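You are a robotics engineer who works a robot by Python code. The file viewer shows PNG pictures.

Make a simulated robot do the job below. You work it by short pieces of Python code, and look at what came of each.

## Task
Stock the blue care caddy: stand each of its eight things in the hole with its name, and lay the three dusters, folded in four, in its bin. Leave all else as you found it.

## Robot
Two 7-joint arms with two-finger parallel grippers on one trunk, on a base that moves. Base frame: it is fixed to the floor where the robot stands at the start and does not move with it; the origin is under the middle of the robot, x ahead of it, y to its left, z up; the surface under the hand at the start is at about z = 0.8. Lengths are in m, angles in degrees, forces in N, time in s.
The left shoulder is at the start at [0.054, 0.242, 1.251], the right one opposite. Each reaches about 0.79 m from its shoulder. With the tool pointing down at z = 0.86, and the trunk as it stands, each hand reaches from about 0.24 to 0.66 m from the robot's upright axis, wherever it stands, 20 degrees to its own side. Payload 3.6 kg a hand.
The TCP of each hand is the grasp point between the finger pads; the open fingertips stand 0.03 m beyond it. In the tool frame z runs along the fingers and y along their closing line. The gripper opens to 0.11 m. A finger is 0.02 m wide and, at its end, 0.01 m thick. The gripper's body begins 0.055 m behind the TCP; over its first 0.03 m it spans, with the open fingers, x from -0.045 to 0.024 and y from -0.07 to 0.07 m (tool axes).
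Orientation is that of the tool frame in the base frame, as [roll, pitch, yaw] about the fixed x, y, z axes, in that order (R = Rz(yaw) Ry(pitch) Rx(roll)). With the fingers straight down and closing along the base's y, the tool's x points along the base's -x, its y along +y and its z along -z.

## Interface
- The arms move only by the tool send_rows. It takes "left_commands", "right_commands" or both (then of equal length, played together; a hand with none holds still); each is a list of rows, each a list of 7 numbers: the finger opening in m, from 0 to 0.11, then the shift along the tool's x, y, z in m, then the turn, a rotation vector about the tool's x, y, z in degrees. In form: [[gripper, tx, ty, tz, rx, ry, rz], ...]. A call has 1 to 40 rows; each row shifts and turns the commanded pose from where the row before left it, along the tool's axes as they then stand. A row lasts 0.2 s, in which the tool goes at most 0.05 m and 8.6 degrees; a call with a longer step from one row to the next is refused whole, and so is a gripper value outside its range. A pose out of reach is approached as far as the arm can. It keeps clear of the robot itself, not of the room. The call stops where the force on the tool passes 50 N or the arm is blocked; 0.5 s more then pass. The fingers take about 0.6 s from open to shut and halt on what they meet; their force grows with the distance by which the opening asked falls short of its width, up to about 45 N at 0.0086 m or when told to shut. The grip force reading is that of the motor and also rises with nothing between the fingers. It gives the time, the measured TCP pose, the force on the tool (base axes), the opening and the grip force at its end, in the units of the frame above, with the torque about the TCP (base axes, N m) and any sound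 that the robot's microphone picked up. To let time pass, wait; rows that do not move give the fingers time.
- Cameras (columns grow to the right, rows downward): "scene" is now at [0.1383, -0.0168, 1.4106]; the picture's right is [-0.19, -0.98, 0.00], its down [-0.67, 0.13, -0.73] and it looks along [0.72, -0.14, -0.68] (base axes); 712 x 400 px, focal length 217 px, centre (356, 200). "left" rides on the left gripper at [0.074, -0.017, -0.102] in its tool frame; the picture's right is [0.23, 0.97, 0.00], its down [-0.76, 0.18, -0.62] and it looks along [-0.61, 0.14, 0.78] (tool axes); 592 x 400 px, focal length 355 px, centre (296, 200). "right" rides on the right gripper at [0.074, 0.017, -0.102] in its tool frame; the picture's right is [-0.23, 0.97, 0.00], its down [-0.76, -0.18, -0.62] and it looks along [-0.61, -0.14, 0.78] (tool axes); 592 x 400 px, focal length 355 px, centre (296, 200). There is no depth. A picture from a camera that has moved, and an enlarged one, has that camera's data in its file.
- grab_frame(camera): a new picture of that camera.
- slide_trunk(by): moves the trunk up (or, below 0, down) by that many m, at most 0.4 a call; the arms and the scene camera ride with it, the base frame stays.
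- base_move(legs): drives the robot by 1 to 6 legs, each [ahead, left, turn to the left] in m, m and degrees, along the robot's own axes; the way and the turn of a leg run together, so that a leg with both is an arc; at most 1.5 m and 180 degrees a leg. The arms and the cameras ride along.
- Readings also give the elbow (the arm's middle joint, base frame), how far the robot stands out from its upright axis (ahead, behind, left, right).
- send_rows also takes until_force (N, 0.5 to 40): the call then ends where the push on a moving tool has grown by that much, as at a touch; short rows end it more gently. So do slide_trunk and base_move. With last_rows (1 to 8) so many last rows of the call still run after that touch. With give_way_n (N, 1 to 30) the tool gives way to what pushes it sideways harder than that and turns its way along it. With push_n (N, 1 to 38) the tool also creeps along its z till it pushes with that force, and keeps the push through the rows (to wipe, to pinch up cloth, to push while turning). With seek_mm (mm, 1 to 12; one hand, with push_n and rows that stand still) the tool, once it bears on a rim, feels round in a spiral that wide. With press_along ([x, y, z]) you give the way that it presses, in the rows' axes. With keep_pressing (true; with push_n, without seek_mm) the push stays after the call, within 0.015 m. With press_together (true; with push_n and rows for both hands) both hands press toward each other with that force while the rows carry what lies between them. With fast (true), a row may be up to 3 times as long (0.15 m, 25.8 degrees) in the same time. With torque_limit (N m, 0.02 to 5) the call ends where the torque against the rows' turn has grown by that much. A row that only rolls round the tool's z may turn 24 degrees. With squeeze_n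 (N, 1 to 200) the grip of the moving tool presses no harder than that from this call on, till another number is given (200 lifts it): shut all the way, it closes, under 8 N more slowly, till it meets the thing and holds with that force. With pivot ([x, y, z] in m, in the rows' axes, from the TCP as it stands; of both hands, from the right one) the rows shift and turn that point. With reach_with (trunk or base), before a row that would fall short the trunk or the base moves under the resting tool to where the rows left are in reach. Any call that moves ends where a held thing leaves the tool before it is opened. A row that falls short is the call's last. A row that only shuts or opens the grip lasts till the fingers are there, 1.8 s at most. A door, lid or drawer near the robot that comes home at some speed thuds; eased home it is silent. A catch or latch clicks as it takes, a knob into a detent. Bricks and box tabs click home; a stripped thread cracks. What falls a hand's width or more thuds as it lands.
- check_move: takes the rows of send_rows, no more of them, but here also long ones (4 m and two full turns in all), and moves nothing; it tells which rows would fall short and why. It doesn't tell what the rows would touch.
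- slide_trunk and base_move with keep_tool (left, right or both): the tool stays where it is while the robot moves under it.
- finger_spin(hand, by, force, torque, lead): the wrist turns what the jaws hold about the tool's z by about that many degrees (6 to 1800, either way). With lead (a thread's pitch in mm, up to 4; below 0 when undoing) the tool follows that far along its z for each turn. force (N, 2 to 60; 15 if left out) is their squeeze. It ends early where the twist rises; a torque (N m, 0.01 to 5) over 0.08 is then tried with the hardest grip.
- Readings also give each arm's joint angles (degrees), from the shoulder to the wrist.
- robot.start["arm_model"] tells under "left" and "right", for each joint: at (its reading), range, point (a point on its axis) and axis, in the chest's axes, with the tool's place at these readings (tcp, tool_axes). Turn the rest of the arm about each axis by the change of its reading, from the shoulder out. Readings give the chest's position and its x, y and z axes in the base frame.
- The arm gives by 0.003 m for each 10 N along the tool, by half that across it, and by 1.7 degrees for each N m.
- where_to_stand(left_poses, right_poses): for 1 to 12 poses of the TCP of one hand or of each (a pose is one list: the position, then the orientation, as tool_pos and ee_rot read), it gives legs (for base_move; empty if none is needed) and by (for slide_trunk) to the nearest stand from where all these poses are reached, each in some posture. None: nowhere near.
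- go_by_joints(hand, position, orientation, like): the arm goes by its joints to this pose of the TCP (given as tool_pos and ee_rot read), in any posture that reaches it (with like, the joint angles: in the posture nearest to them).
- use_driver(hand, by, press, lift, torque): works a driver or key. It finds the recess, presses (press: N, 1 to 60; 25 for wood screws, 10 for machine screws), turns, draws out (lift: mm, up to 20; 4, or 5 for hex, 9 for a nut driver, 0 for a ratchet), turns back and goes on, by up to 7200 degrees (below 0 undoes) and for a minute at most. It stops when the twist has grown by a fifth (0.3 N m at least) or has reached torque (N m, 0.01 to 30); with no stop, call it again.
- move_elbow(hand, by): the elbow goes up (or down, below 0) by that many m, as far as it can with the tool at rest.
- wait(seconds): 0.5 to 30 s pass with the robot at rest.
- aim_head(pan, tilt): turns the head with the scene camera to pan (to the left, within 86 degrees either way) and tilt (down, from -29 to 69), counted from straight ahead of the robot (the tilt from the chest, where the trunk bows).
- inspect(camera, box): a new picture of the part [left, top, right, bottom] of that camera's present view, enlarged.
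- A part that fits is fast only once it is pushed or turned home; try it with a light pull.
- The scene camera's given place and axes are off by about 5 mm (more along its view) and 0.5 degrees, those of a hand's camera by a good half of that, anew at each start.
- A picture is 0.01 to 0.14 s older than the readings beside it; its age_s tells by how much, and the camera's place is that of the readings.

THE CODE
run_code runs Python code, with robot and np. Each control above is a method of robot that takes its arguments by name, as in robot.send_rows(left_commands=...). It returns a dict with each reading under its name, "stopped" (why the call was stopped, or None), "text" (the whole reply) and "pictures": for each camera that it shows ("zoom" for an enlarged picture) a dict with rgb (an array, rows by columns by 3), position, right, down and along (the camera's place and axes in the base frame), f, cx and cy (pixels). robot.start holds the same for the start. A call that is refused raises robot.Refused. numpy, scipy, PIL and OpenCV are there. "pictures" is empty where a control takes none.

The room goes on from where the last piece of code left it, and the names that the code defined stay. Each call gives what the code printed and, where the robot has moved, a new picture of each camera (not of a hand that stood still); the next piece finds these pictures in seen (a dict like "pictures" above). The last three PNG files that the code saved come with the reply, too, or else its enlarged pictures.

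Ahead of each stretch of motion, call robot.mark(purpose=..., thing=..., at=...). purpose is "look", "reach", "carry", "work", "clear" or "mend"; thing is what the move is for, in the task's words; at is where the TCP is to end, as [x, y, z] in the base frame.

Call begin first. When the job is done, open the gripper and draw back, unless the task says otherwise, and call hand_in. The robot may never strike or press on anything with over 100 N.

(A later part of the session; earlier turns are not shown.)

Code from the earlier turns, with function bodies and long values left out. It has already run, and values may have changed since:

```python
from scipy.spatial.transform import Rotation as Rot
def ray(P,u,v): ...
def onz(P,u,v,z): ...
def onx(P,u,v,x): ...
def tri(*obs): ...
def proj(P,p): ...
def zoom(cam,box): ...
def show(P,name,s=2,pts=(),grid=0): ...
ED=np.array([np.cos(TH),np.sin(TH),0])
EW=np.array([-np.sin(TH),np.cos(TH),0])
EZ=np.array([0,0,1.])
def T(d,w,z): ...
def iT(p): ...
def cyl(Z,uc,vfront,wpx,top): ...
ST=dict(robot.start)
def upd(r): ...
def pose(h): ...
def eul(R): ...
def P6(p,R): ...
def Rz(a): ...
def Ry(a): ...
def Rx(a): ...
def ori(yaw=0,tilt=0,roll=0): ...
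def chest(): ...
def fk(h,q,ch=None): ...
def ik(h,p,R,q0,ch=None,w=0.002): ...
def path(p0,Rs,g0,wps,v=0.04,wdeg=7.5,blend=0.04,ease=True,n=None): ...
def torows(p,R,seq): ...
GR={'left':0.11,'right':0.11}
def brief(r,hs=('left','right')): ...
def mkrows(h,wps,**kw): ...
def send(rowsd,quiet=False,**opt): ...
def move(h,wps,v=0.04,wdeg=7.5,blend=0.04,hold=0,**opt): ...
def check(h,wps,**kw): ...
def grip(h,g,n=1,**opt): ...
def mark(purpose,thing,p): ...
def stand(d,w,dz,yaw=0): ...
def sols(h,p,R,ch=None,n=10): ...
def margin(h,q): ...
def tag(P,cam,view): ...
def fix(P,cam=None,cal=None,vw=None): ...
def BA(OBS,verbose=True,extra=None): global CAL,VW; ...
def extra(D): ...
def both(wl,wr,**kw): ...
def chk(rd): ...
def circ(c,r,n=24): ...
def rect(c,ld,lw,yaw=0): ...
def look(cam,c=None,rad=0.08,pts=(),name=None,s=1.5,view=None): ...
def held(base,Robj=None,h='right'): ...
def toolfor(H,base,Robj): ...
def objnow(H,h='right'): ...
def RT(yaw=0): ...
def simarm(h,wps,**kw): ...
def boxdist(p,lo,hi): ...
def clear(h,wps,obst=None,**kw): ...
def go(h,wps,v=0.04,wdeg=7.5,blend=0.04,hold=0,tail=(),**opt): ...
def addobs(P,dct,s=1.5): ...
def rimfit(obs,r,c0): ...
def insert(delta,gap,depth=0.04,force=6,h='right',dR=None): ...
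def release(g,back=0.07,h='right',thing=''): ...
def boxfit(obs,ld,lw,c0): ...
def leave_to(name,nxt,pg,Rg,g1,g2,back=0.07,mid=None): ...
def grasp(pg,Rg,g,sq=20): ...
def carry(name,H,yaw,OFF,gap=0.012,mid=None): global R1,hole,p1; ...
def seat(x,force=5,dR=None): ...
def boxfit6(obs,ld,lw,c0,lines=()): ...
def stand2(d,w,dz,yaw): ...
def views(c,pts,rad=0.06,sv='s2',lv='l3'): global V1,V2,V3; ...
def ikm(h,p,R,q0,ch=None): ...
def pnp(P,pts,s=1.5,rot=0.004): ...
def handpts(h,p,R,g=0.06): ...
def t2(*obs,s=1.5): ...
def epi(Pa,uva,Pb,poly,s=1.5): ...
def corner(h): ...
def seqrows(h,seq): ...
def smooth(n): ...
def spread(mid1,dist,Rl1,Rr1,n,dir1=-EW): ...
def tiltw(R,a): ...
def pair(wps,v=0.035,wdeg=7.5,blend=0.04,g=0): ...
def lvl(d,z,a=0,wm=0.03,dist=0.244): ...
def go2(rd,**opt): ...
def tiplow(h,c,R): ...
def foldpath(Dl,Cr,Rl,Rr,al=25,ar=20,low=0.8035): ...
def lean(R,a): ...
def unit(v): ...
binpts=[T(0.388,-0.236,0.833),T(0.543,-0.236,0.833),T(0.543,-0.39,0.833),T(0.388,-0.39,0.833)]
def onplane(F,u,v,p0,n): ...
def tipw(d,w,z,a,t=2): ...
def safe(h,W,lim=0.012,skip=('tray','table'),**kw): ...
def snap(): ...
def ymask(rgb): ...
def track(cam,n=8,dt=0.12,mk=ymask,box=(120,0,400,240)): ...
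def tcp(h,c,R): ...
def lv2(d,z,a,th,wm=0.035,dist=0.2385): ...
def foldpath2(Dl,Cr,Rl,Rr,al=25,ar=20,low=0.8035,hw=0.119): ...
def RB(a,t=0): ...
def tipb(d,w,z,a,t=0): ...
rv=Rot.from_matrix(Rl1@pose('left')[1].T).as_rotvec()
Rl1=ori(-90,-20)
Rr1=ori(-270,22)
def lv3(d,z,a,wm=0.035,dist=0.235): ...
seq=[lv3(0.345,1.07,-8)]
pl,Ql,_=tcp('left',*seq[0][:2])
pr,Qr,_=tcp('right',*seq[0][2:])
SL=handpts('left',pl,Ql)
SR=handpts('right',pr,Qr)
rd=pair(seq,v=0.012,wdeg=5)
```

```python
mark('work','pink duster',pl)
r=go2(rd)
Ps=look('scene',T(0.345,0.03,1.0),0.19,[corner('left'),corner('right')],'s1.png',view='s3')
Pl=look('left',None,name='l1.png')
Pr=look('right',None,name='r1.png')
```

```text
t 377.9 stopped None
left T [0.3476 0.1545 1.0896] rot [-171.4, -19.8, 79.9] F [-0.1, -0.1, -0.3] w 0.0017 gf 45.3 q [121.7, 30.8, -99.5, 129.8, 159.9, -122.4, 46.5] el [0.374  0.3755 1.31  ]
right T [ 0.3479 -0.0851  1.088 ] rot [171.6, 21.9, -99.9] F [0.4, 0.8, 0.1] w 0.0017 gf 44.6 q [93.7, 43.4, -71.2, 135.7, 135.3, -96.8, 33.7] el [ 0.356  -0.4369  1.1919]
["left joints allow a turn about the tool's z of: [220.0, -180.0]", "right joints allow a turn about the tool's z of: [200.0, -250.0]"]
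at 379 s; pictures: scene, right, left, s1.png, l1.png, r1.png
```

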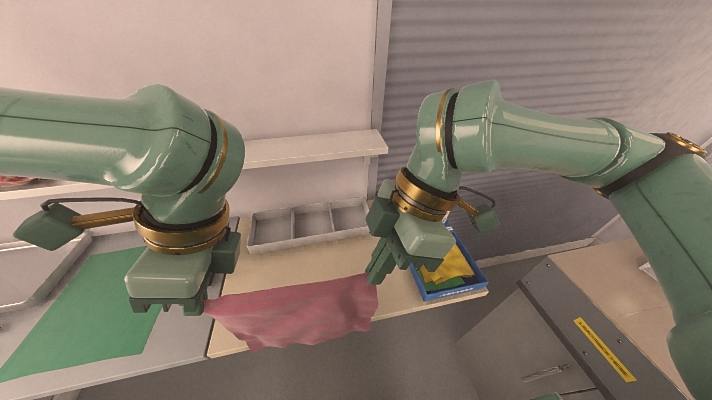

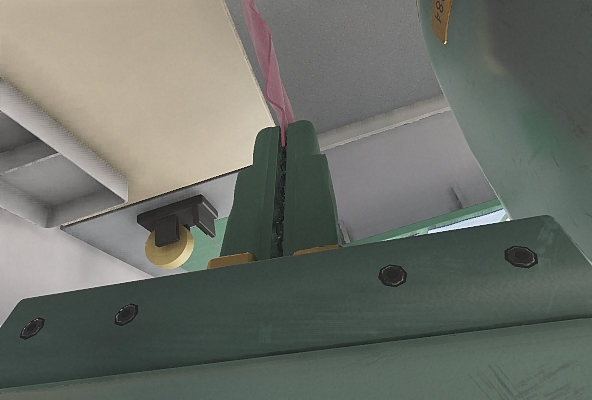

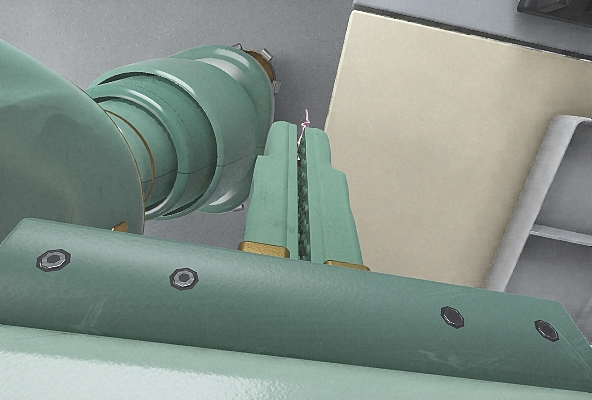

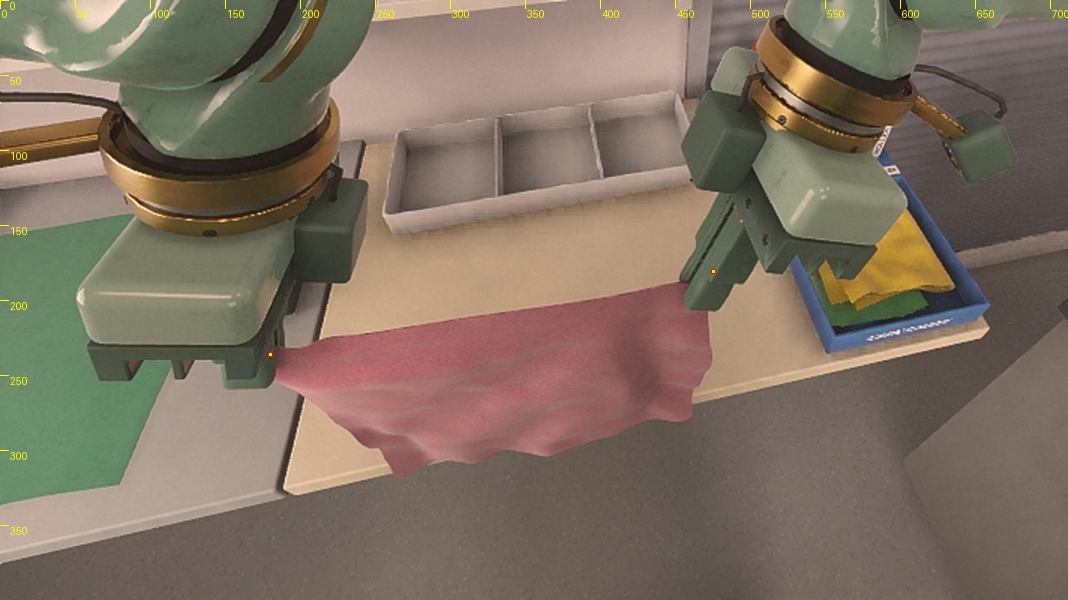

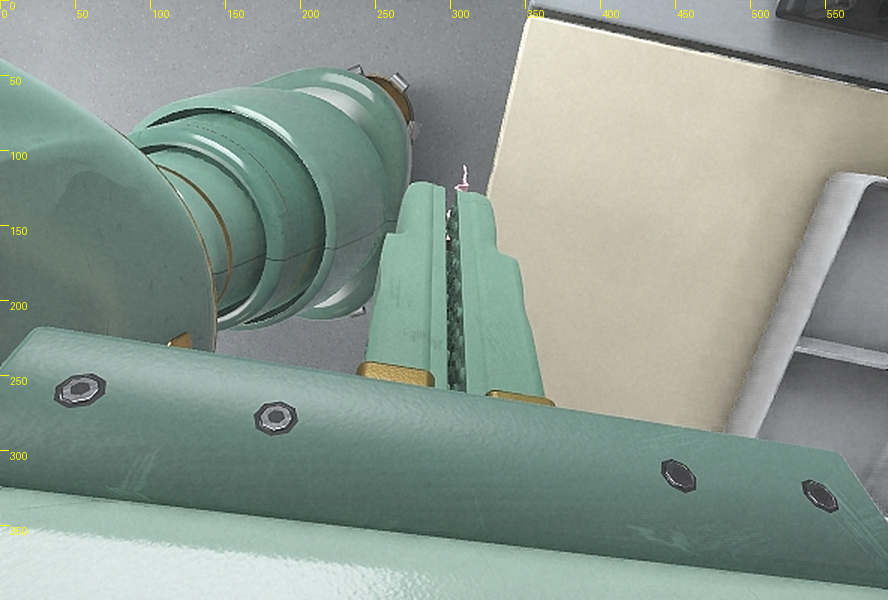

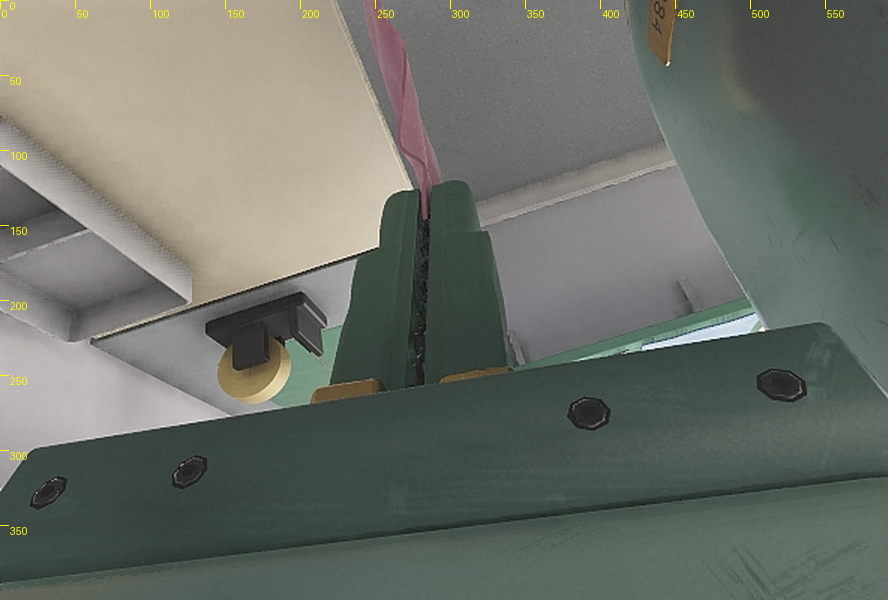

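```python
seq=[lv3(0.335,0.975,-10,dist=0.234),lv3(0.47,0.96,-6,dist=0.234),lv3(0.557,0.92,2,dist=0.234)]
for h,k in(('left',0),('right',2)):
    safe(h,[tcp(h,s[k],s[k+1]) for s in seq],skip=())
mark('work','pink duster',tcp('left',seq[-1][0],seq[-1][1])[0])
r=go2(pair(seq,v=0.026))
Ps=look('scene',T(0.47,0.03,0.85),0.17,[corner('left'),corner('right')],'s1.png',view='s3')
```

```text
left {'shelf': 0.055, 'tshelf': 0.098, 'wall': 0.15, 'tray': 0.073, 'items': 0.334, 'front': 0.34, 'table': 0.11, 'brush': 0.395, 'caddy': 0.345} q [  98.   22. -105.   89.  118. -113.   15.]
right {'shelf': 0.053, 'tshelf': 0.354, 'wall': 0.15, 'tray': 0.072, 'items': 0.118, 'front': 0.113, 'table': 0.108, 'brush': 0.119, 'caddy': 0.155} q [ 83.  33. -85.  93. 111. -80. -10.]
t 382.1 stopped None
left T [0.5571 0.1531 0.9398] rot [178.0, -20.2, 83.9] F [-0.3, 0.4, 0.1] w 0.0017 gf 45.1 q [90.2, 23.1, -94.5, 88.2, 117.2, -124.8, 20.1] el [0.4083 0.3362 1.1599]
right T [ 0.5554 -0.086   0.9372] rot [-178.1, 21.9, -96.4] F [0.1, 0.4, 0.1] w 0.0017 gf 45.4 q [73.7, 31.7, -72.0, 93.1, 107.6, -91.1, -7.1] el [ 0.3692 -0.3829  1.095 ]
["left joints allow a turn about the tool's z of: [210.0, -180.0]", "right joints allow a turn about the tool's z of: [220.0, -170.0]"]
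at 382 s; pictures: scene, right, left, s1.png
```

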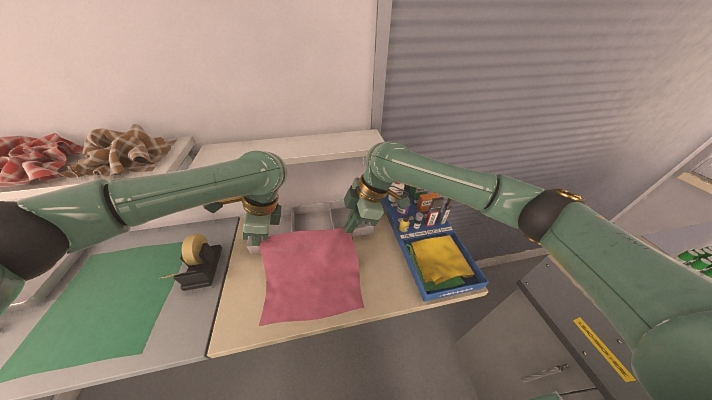

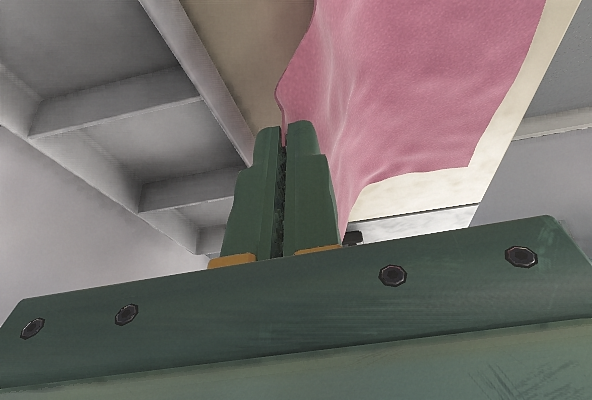

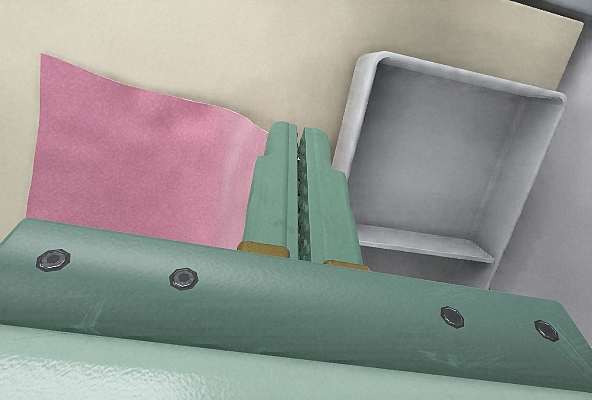

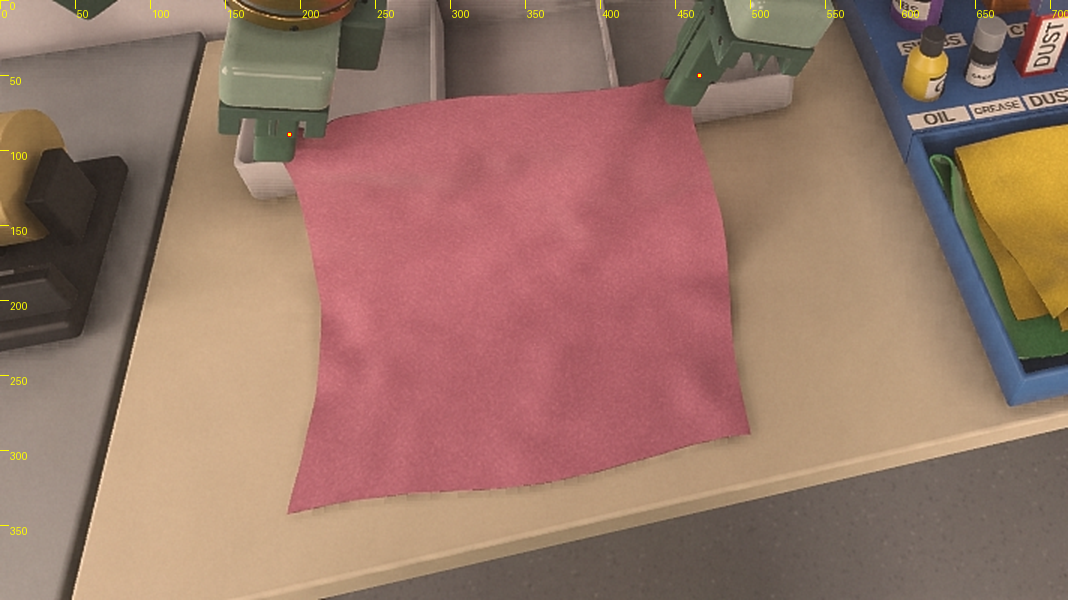

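```python
Fs=fix(Ps)
Dl=onz(Fs,288/1.5,514/1.5,0.799);Cr=onz(Fs,750/1.5,434/1.5,0.799);print(iT(Dl),iT(Cr),np.linalg.norm(Dl-Cr),iT(onz(Fs,530/1.5,486/1.5,0.799)))
W=foldpath2(Dl-0.002*ED,Cr-0.002*ED,ori(-90,-12),ori(-270,18),22,20,low=0.8045,hw=0.1175)
for h,k in(('left',0),('right',2)):
    safe(h,[tcp(h,s[k],s[k+1]) for s in W],skip=('table',))
rd=pair(W,v=0.02)
mark('work','pink duster',tcp('left',W[-1][0],W[-1][1])[0])
r=go2(rd)
Ps=look('scene',T(0.45,0.035,0.82),0.13,[corner('left'),corner('right')],'s1.png',view='s3')
Pl=look('left',None,name='l1.png');Pr=look('right',None,name='r1.png')
```

```text
[0.4016 0.1692 0.799 ] [ 0.3933 -0.0801  0.799 ] 0.2494453467261385 [0.3903 0.0426 0.799 ]
end [0.4099 0.1616 0.8199] [ 0.4027 -0.0733  0.8207]
left {'shelf': 0.077, 'tshelf': 0.109, 'wall': 0.172, 'tray': 0.082, 'items': 0.341, 'front': 0.344, 'table': 0.002, 'brush': 0.403, 'caddy': 0.337} q [  78.   36. -112.  129.   72. -112.   50.]
right {'shelf': 0.077, 'tshelf': 0.354, 'wall': 0.174, 'tray': 0.083, 'items': 0.136, 'front': 0.12, 'table': 0.002, 'brush': 0.13, 'caddy': 0.066} q [ 63.  39. -97. 128.  52. -82.  29.]
t 384.7 stopped None
left T [0.4018 0.1654 0.8371] rot [157.3, -10.8, 85.5] F [-0.1, 0.2, -0.2] w 0.0017 gf 44.7 q [71.5, 37.9, -106.3, 129.3, 71.2, -116.0, 48.1] el [0.3466 0.4103 1.0779]
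right T [ 0.3966 -0.0746  0.8387] rot [-159.1, 16.9, -92.7] F [0.5, 0.5, 0.3] w 0.0017 gf 45.1 q [50.7, 39.3, -83.5, 128.6, 53.9, -88.2, 22.5] el [ 0.2892 -0.4179  1.0128]
["left joints allow a turn about the tool's z of: [230.0, -200.0]", "right joints allow a turn about the tool's z of: [200.0, -240.0]"]
at 385 s; pictures: scene, right, left, s1.png, l1.png, r1.png
```

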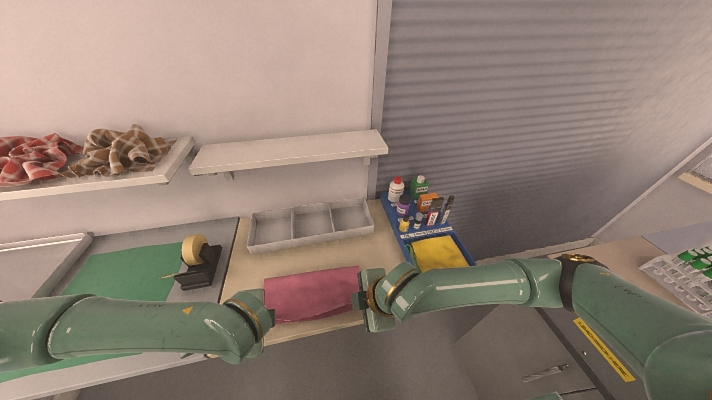

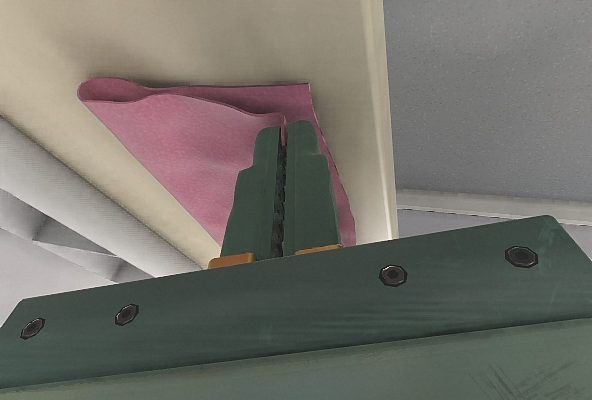

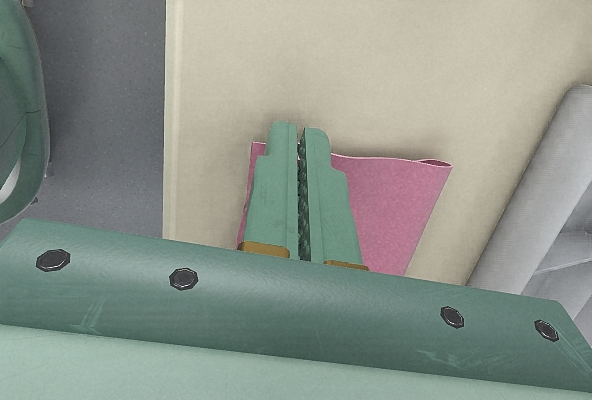

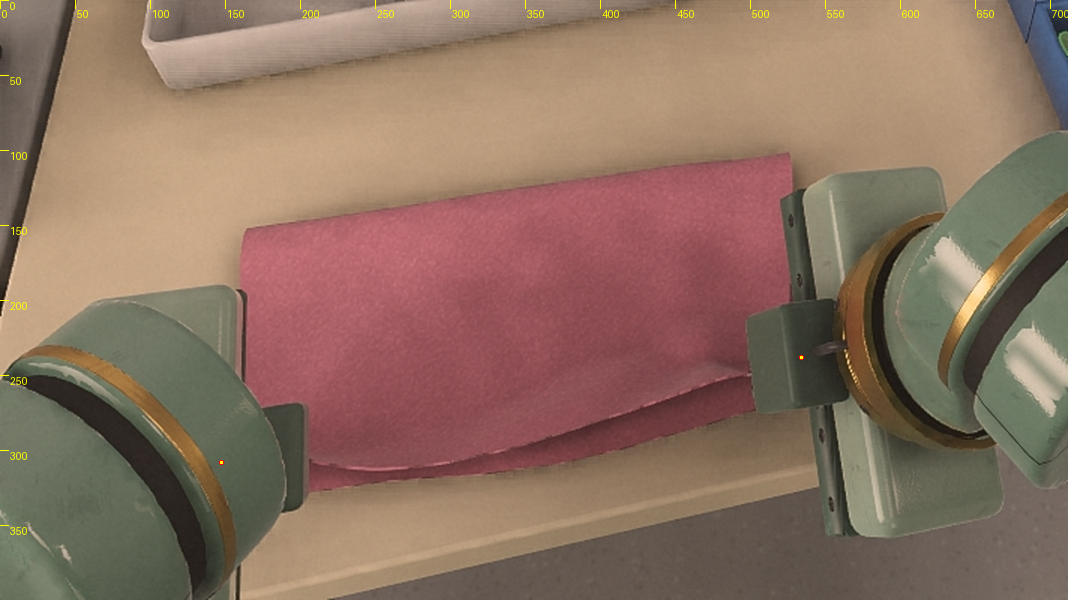

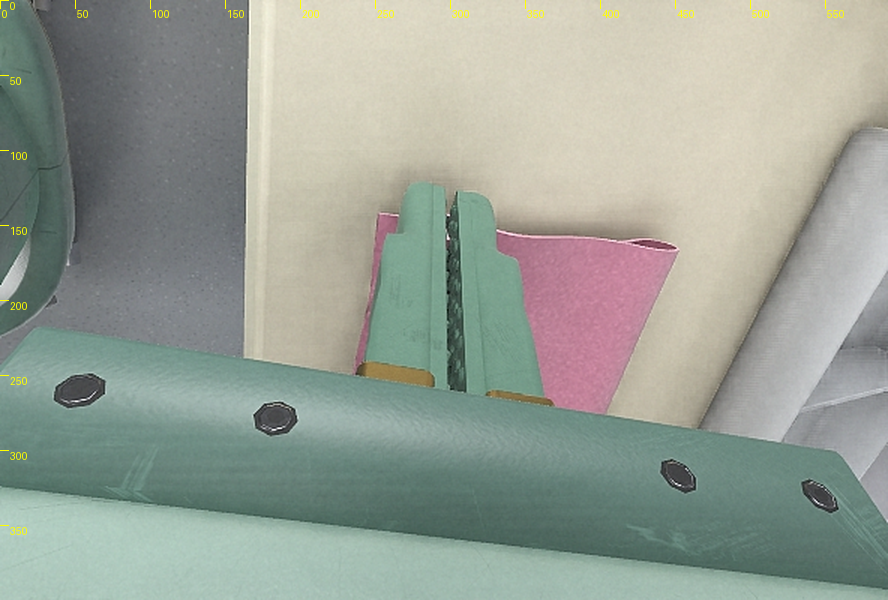

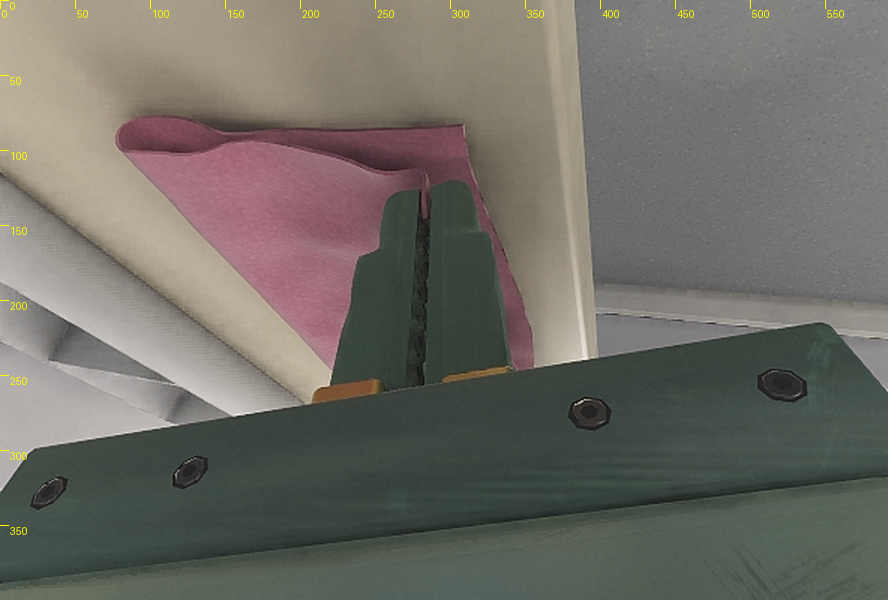

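```python
Fs=fix(Ps);print(iT(onz(fix(Pr),463/1.5,125/1.5,0.799)),iT(onz(fix(Pl),377/1.5,213/1.5,0.799)))
sL=onz(Fs,247/1.5,230/1.5,0.806);sR=onz(Fs,790/1.5,154/1.5,0.806);print(iT(sL),iT(sR))
u=(sL-sR);u/=np.linalg.norm(u);nn=np.cross(u,EZ);yaw=np.degrees(np.arctan2(nn@EW,nn@ED));print(yaw)
pin=sR+0.05*u-0.011*nn
pl,Rl=pose('left');pr,Rr=pose('right')
pl1=pl-0.003*ED;pr1=pr-0.003*ED-0.005*EW
mark('clear','pink duster',pl1+0.04*EZ)
send({'left':torows(pl,Rl,[(pl1,Rl,0)])+[[0.018,0,0,0,0,0,0]]*2,'right':torows(pr,Rr,[(pr1,Rr,0)])+[[0.018,0,0,0,0,0,0]]*2},quiet=True)
wl=[(pl1-0.04*Rl[:,2],Rl,0.018),(np.r_[pin[:2],0.905]-0.03*ED+0.05*EW,ori(-90+yaw,0),0.042),(np.r_[pin[:2],0.868],ori(-90+yaw,0),0.042)]
wr=[(pr1-0.04*Rr[:,2],Rr,0.018),(T(0.42,-0.17,0.94),ori(-270,45),0.046),(T(0.445,-0.19,0.975),ori(-272,72),0.046)]
safe('left',wl);safe('right',wr)
mark('reach','pink duster',wl[-1][0])
r=go2(both(wl,wr,v=0.035,wdeg=8))
Ps=look('scene',T(0.45,0.035,0.82),0.13,[pin],'s1.png',view='s3')
Pl=look('left',None,pts=[pin],name='l1.png')
```

```text
[ 0.3934 -0.0919  0.799 ] [0.3957 0.1679 0.799 ]
[0.5156 0.1656 0.806 ] [ 0.5047 -0.0897  0.806 ]
-2.4458629886297376
left {'shelf': 0.115, 'tshelf': 0.146, 'wall': 0.208, 'tray': 0.097, 'items': 0.173, 'front': 0.155, 'table': 0.018, 'brush': 0.235, 'caddy': 0.163} q [ 82.   4. -96.  80. 105. -97.  16.]
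right {'shelf': 0.163, 'tshelf': 0.418, 'wall': 0.261, 'tray': 0.183, 'items': 0.141, 'front': 0.109, 'table': 0.02, 'brush': 0.094, 'caddy': 0.074} q [ 48.  70. -62. 111. 160. -55. -76.]
t 388.0 stopped None
left T [ 0.4957 -0.0393  0.8687] rot [-179.8, -0.1, 80.6] F [-0.2, 0.9, -0.1] w 0.0409 gf 0.0 q [74.1, 4.0, -85.3, 80.6, 101.1, -108.2, 18.3] el [0.4005 0.2336 1.0761]
right T [ 0.4456 -0.1903  0.9754] rot [-179.5, 72.2, -98.3] F [0.4, 0.3, 0.1] w 0.0459 gf 0.1 q [42.2, 68.4, -55.0, 110.6, 157.0, -57.3, -72.9] el [ 0.2015 -0.5234  1.0961]
["left joints allow a turn about the tool's z of: [190.0, -160.0]", "right joints allow a turn about the tool's z of: [250.0, -180.0]"]
at 388 s; pictures: scene, right, left, s1.png, l1.png
```

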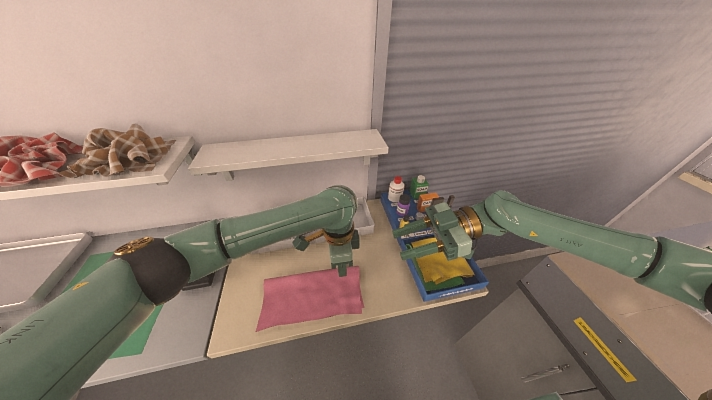

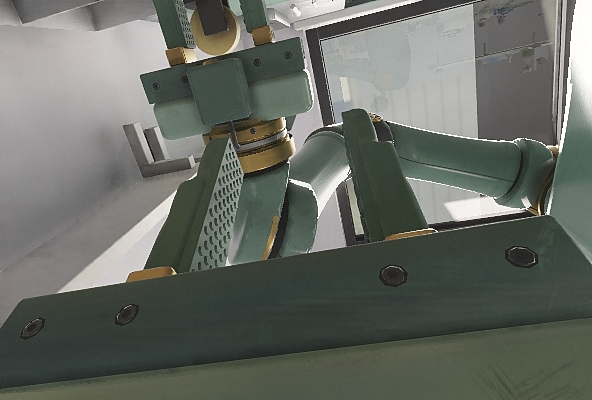

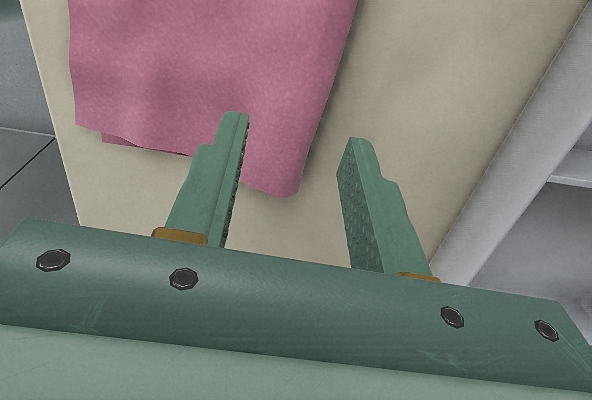

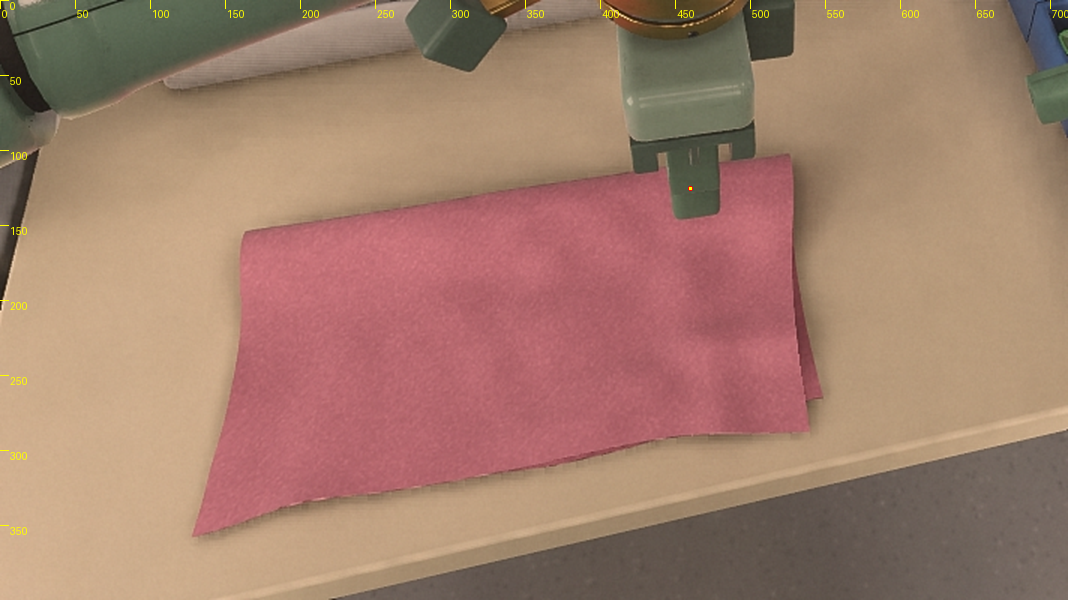

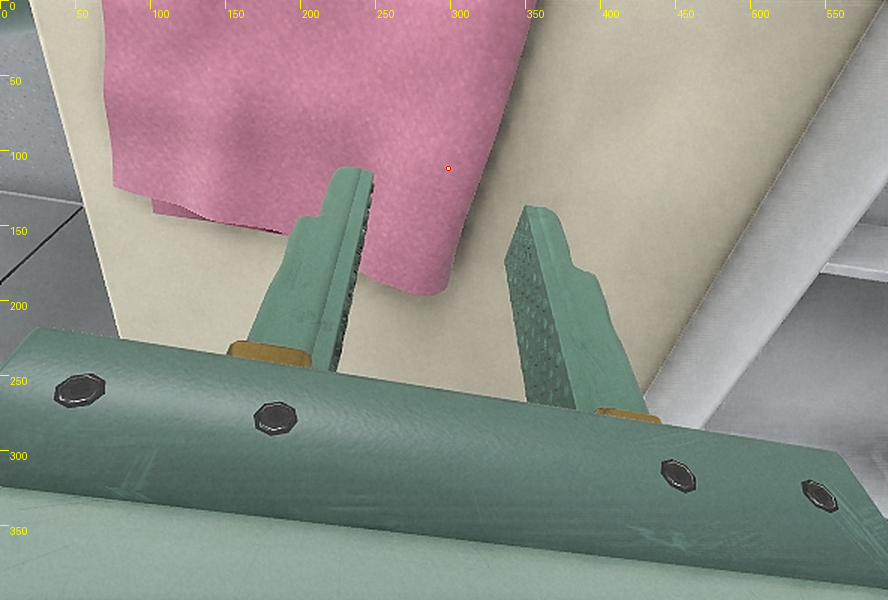

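```python
p,R=pose('left')
pg=np.r_[pin[:2],0.8335]
mark('reach','pink duster',pg)
r=go('left',[(pg,R,0.042)],v=0.02,tail=[[0,0,0,0,0,0,0]],squeeze_n=200)
GR['left']=0
Pl2=look('left',pg-0.03*EZ,0.03,[],'l2.png')
assert ST['left_gripper_width']>0.0012
W=[(T(0.48,-0.032,0.90),ori(-91,0),0),(T(0.45,-0.02,1.024),ori(-90,0),0)]
safe('left',W)
mark('carry','pink duster',W[-1][0])
r=go('left',W,v=0.03)
Ps2=look('scene',T(0.46,-0.06,0.94),0.08,[],'s2.png',view='s3')
Pr2=look('right',T(0.46,-0.06,0.94),0.08,[],'r2.png')
```

```text
t 389.6 stopped None
left T [ 0.4958 -0.0394  0.833 ] rot [-179.9, -0.1, 80.6] F [0.3, 0.6, 1.2] w 0.002 gf 45.0 q [70.2, 3.1, -86.0, 76.7, 95.5, -104.1, 14.1] el [0.3912 0.2285 1.057 ]
["left joints allow a turn about the tool's z of: [180.0, -160.0]"]
left {'shelf': 0.121, 'tshelf': 0.139, 'wall': 0.213, 'tray': 0.092, 'items': 0.178, 'front': 0.155, 'table': 0.026, 'brush': 0.238, 'caddy': 0.158} q [ 100.   10.  -90.  101.  128. -110.   36.]
t 391.6 stopped None
left T [ 0.4497 -0.0198  1.0247] rot [179.7, 0.2, 82.8] F [-0.1, 0.2, -0.3] w 0.002 gf 44.8 q [94.6, 10.4, -84.1, 101.5, 127.4, -117.6, 40.5] el [0.4244 0.2687 1.187 ]
["left joints allow a turn about the tool's z of: [240.0, -180.0]"]
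at 393 s; pictures: scene, left, l2.png, s2.png, r2.png
```

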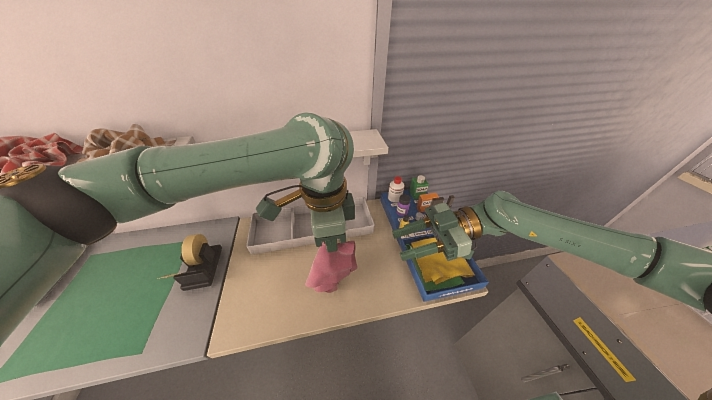

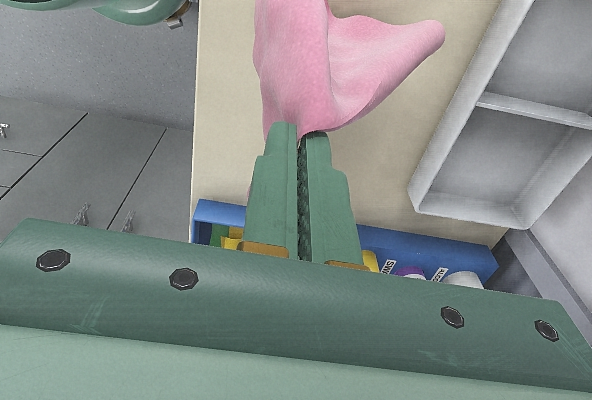

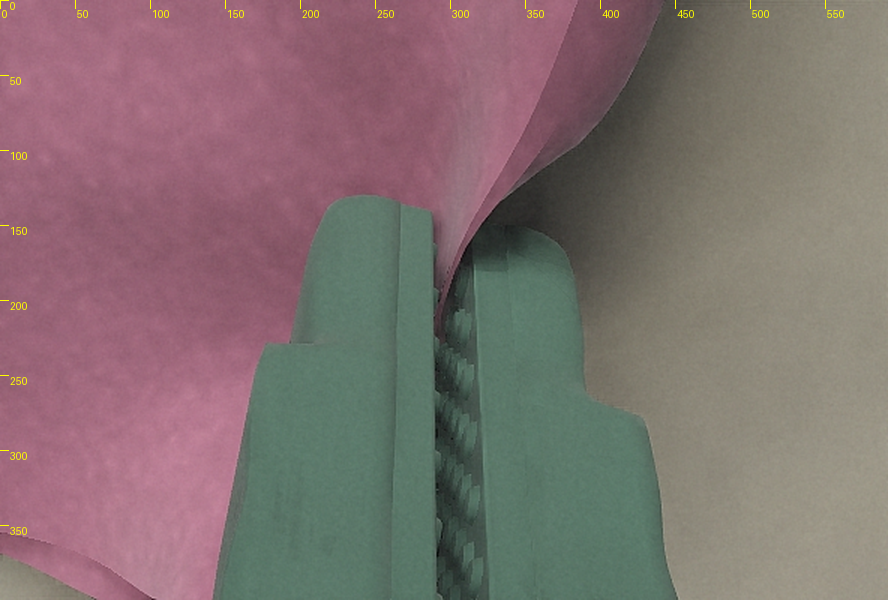

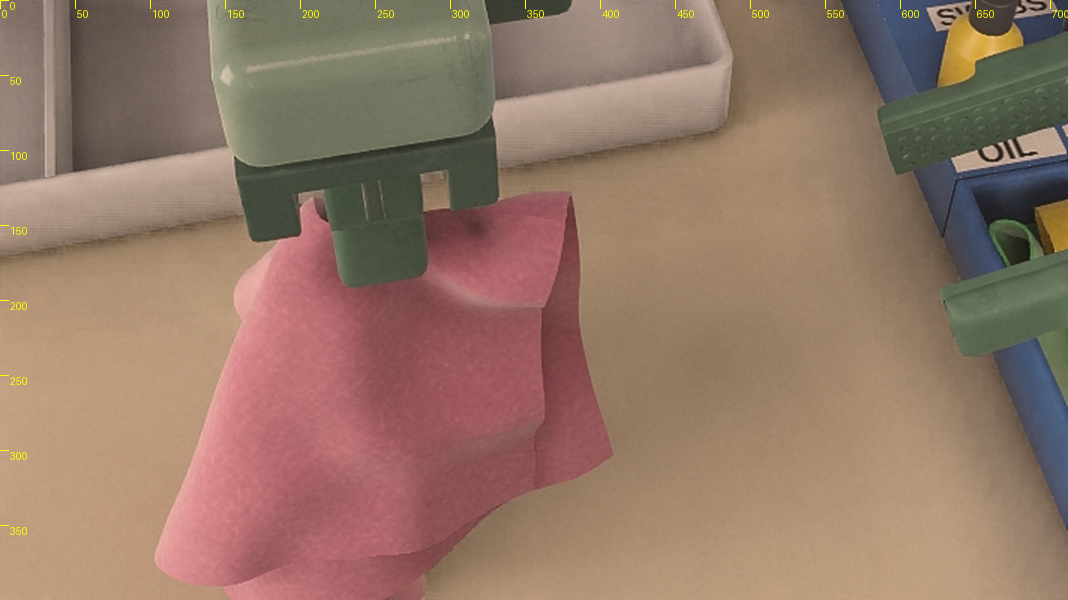

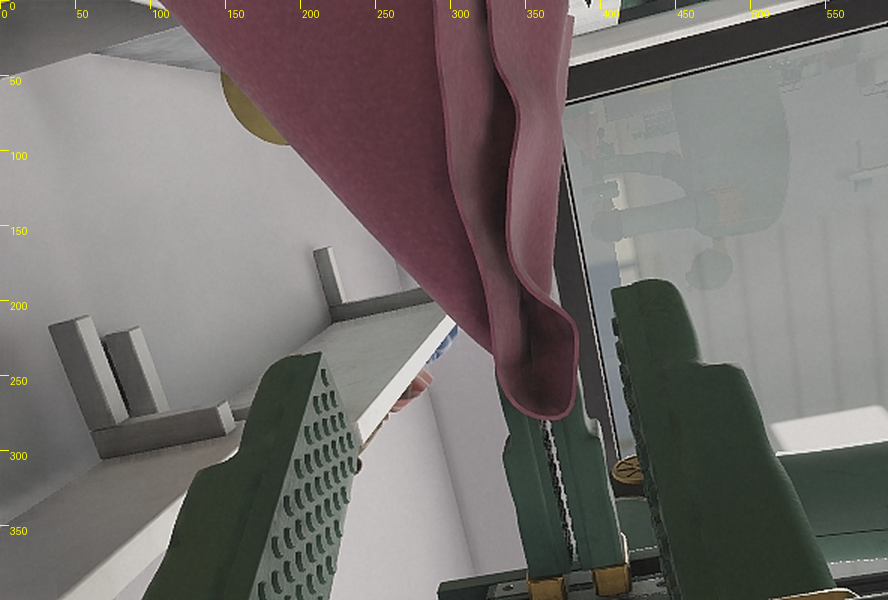

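```python
top=t2((Ps2,570,194),(Pr2,555,419))
near=[epi(Pr2,uv,Ps2,[(568,200),(558,260),(545,305),(541,340),(545,415),(535,435),(536,488)]) for uv in[(574,330),(525,280),(509,220),(517,130),(497,60),(489,5)]]
print()
far=[epi(Pr2,uv,Ps2,[(572,195),(580,260),(579,320),(592,380),(612,455)]) for uv in[(497,360),(483,280),(460,210),(445,130),(438,60),(436,5)]]
Ps=look('scene',T(0.46,0.0,0.9),0.13,[],'s1.png',view='s3')
```

```text
[ 0.4444 -0.0663  1.0012] [0.0041, 0.0041]
[ 0.4318 -0.0575  0.9769] 0.0 [543. 319.]
[ 0.4422 -0.0593  0.9607] 0.0 [543. 318.]
[ 0.4434 -0.0588  0.9447] 0.0002 [541. 348.]
[ 0.4366 -0.0582  0.9235] 0.0001 [545. 415.]
[ 0.4385 -0.0557  0.9063] 0.0001 [535. 442.]
[ 0.4377 -0.0555  0.8937] 0.0 [536. 468.]

[ 0.4529 -0.07    0.9786] 0.0 [577. 235.]
[ 0.4521 -0.0706  0.9574] 0.0001 [580. 285.]
[ 0.4538 -0.0708  0.9392] 0.0 [579. 318.]
[ 0.4529 -0.073   0.9203] 0.0001 [587. 357.]
[ 0.4506 -0.0749  0.9051] 0.0 [595. 393.]
[ 0.4483 -0.0765  0.8943] 0.0001 [602. 419.]
at 393 s; pictures: s1.png
```

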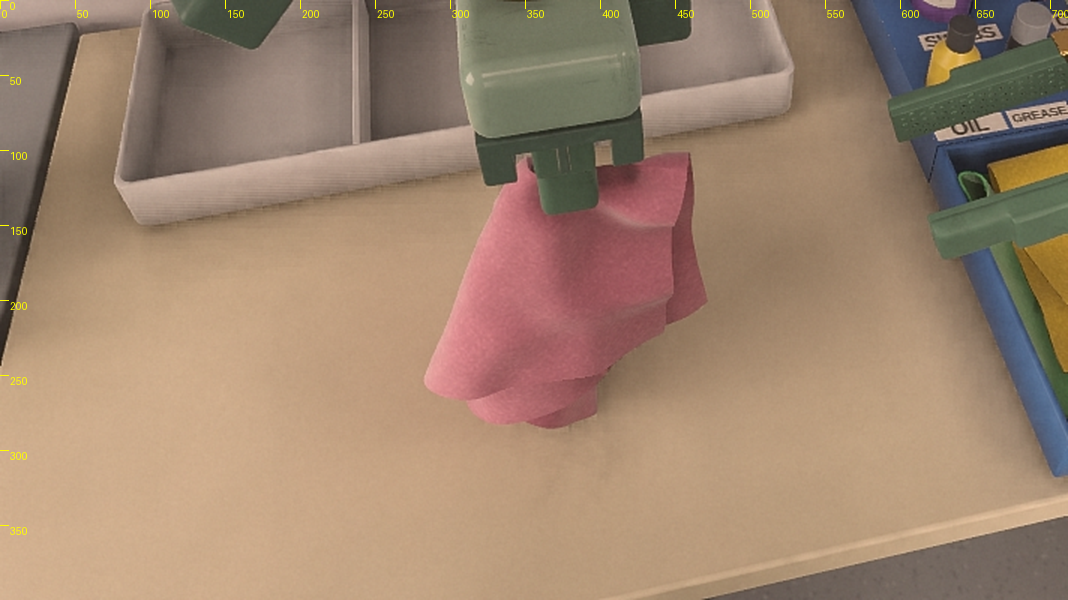

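```python
Rg=ori(-270,88);pg=T(0.447,-0.067,0.940)
wr=[(T(0.447,-0.118,0.952),ori(-270,81),0.044),(pg,Rg,0.044)]
safe('right',wr,v=0.028)
mark('reach','pink duster',pg)
r=go('right',wr,v=0.028)
Ps2=look('scene',T(0.46,-0.06,0.94),0.08,[],'s2.png',view='s3')
Pr2=look('right',None,name='r2.png')
```

```text
right {'shelf': 0.16, 'tshelf': 0.373, 'wall': 0.258, 'tray': 0.133, 'items': 0.134, 'front': 0.09, 'table': 0.042, 'brush': 0.089, 'caddy': 0.02} q [ 28.  40. -43. 102. 146. -58. -74.]
t 395.0 stopped None
right T [ 0.4472 -0.0668  0.9401] rot [-179.9, 88.0, -97.3] F [-0.2, 0.4, 0.4] w 0.0459 gf 0.0 q [28.3, 41.1, -45.0, 102.8, 146.8, -56.2, -75.2] el [ 0.216  -0.4319  0.9761]
["right joints allow a turn about the tool's z of: [260.0, -140.0]"]
at 395 s; pictures: scene, right, s2.png, r2.png
```

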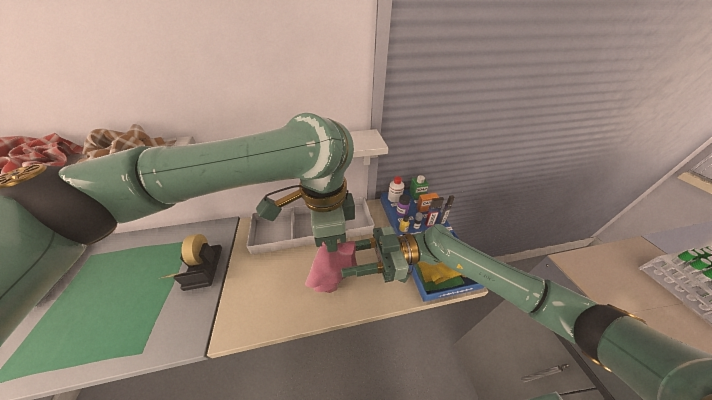

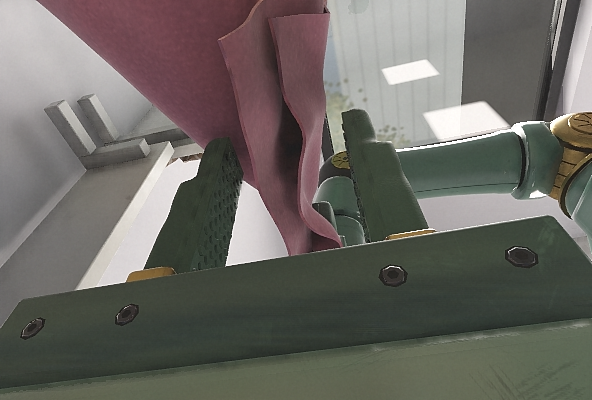

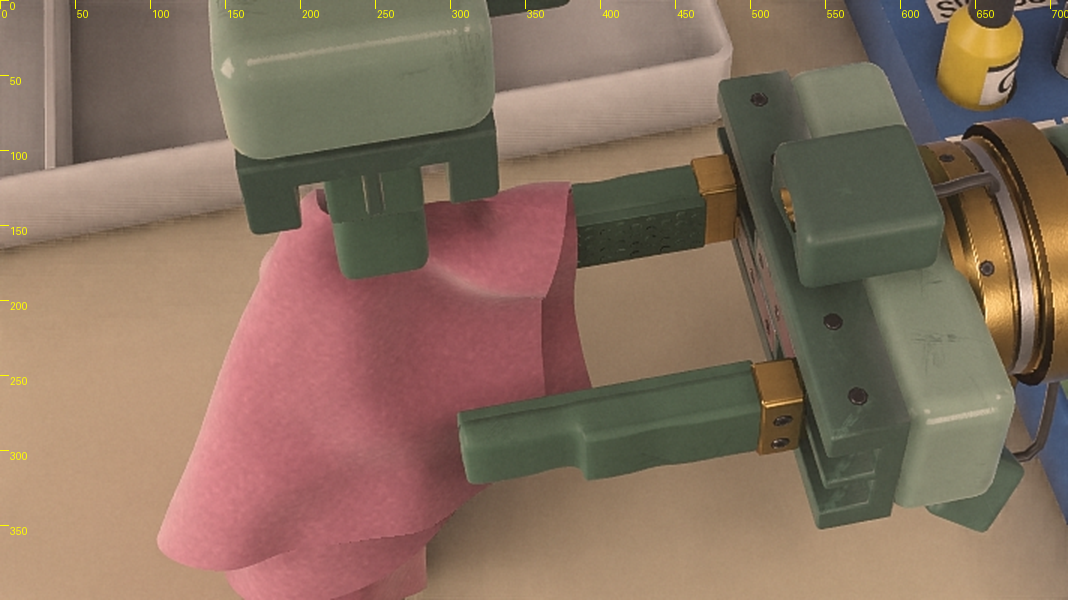

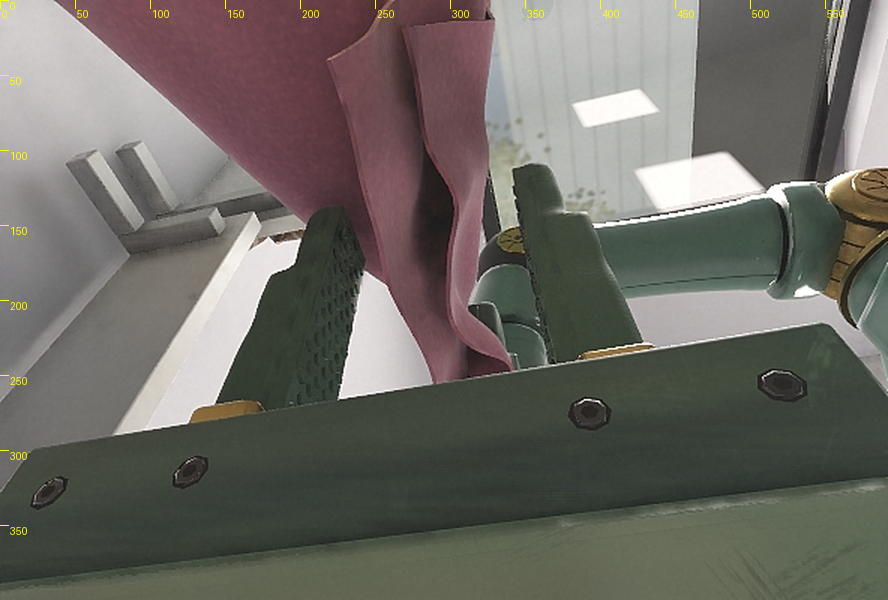

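```python
r=grip('right',0,squeeze_n=200)
assert 0.0019<ST['right_gripper_width']<0.005
pl,Rl=pose('left');pr,Rr=pose('right')
wl=[(pl+0.03*EZ+0.02*EW,Rl,0.03),(T(0.47,0.09,1.07),ori(-75,10),0.04),(T(0.48,0.09,1.05),ori(-62,22),0.04)]
wr=[(T(0.45,-0.085,0.99),ori(-272,78),0),(T(0.46,-0.13,1.09),ori(-300,35),0),(T(0.475,-0.205,1.118),ori(-360,0),0)]
safe('left',wl);safe('right',wr)
rl=[[0.03,0,0,0,0,0,0]]
GR['left']=0.03
rl+=mkrows('left',wl,v=0.04)
rr=[[0,0,0,0,0,0,0]]*3+mkrows('right',wr,v=0.03,wdeg=7)
mark('carry','pink duster',wr[-1][0])
n=max(len(rl),len(rr));rl+=[[0.04,0,0,0,0,0,0]]*(n-len(rl))
r=go2({'left':rl,'right':rr})
Ps=look('scene',T(0.465,-0.22,0.96),0.19,binpts,'s1.png',view='s3')
Pr=look('right',None,pts=binpts,name='r1.png')
Pl=look('left',T(0.46,-0.21,0.92),0.15,name='l1.png')
```

```text
t 395.8 stopped None
right T [ 0.4473 -0.0667  0.9405] rot [179.3, 88.0, -98.0] F [0.0, 0.2, -0.1] w 0.0026 gf 44.8 q [28.4, 41.2, -45.0, 102.8, 146.8, -56.1, -75.1] el [ 0.217  -0.4316  0.976 ]
["right joints allow a turn about the tool's z of: [260.0, -140.0]"]
left {'shelf': 0.125, 'tshelf': 0.144, 'wall': 0.222, 'tray': 0.208, 'items': 0.286, 'front': 0.27, 'table': 0.214, 'brush': 0.315, 'caddy': 0.271} q [ 91.  42. -78. 121. 112. -94.  45.]
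right {'shelf': 0.152, 'tshelf': 0.372, 'wall': 0.24, 'tray': 0.147, 'items': 0.149, 'front': 0.108, 'table': 0.069, 'brush': 0.1, 'caddy': 0.039} q [ 124.   47. -102.  113.  144. -110.   99.]
t 401.3 stopped None
left T [0.4804 0.0901 1.0503] rot [-179.9, 21.5, 111.1] F [-0.3, 0.4, -0.1] w 0.0403 gf 0.1 q [86.2, 40.2, -71.2, 120.8, 113.0, -100.6, 47.9] el [0.3664 0.4208 1.1579]
right T [ 0.4749 -0.2053  1.118 ] rot [-180.0, 0.2, 173.2] F [0.0, 0.0, 0.0] w 0.0026 gf 45.1 q [119.2, 47.6, -96.0, 112.9, 144.9, -114.5, 102.5] el [ 0.3267 -0.4535  1.2818]
["left joints allow a turn about the tool's z of: [250.0, -130.0]", "right joints allow a turn about the tool's z of: [100.0, -310.0]"]
at 403 s; pictures: scene, right, left, s1.png, r1.png, l1.png
```

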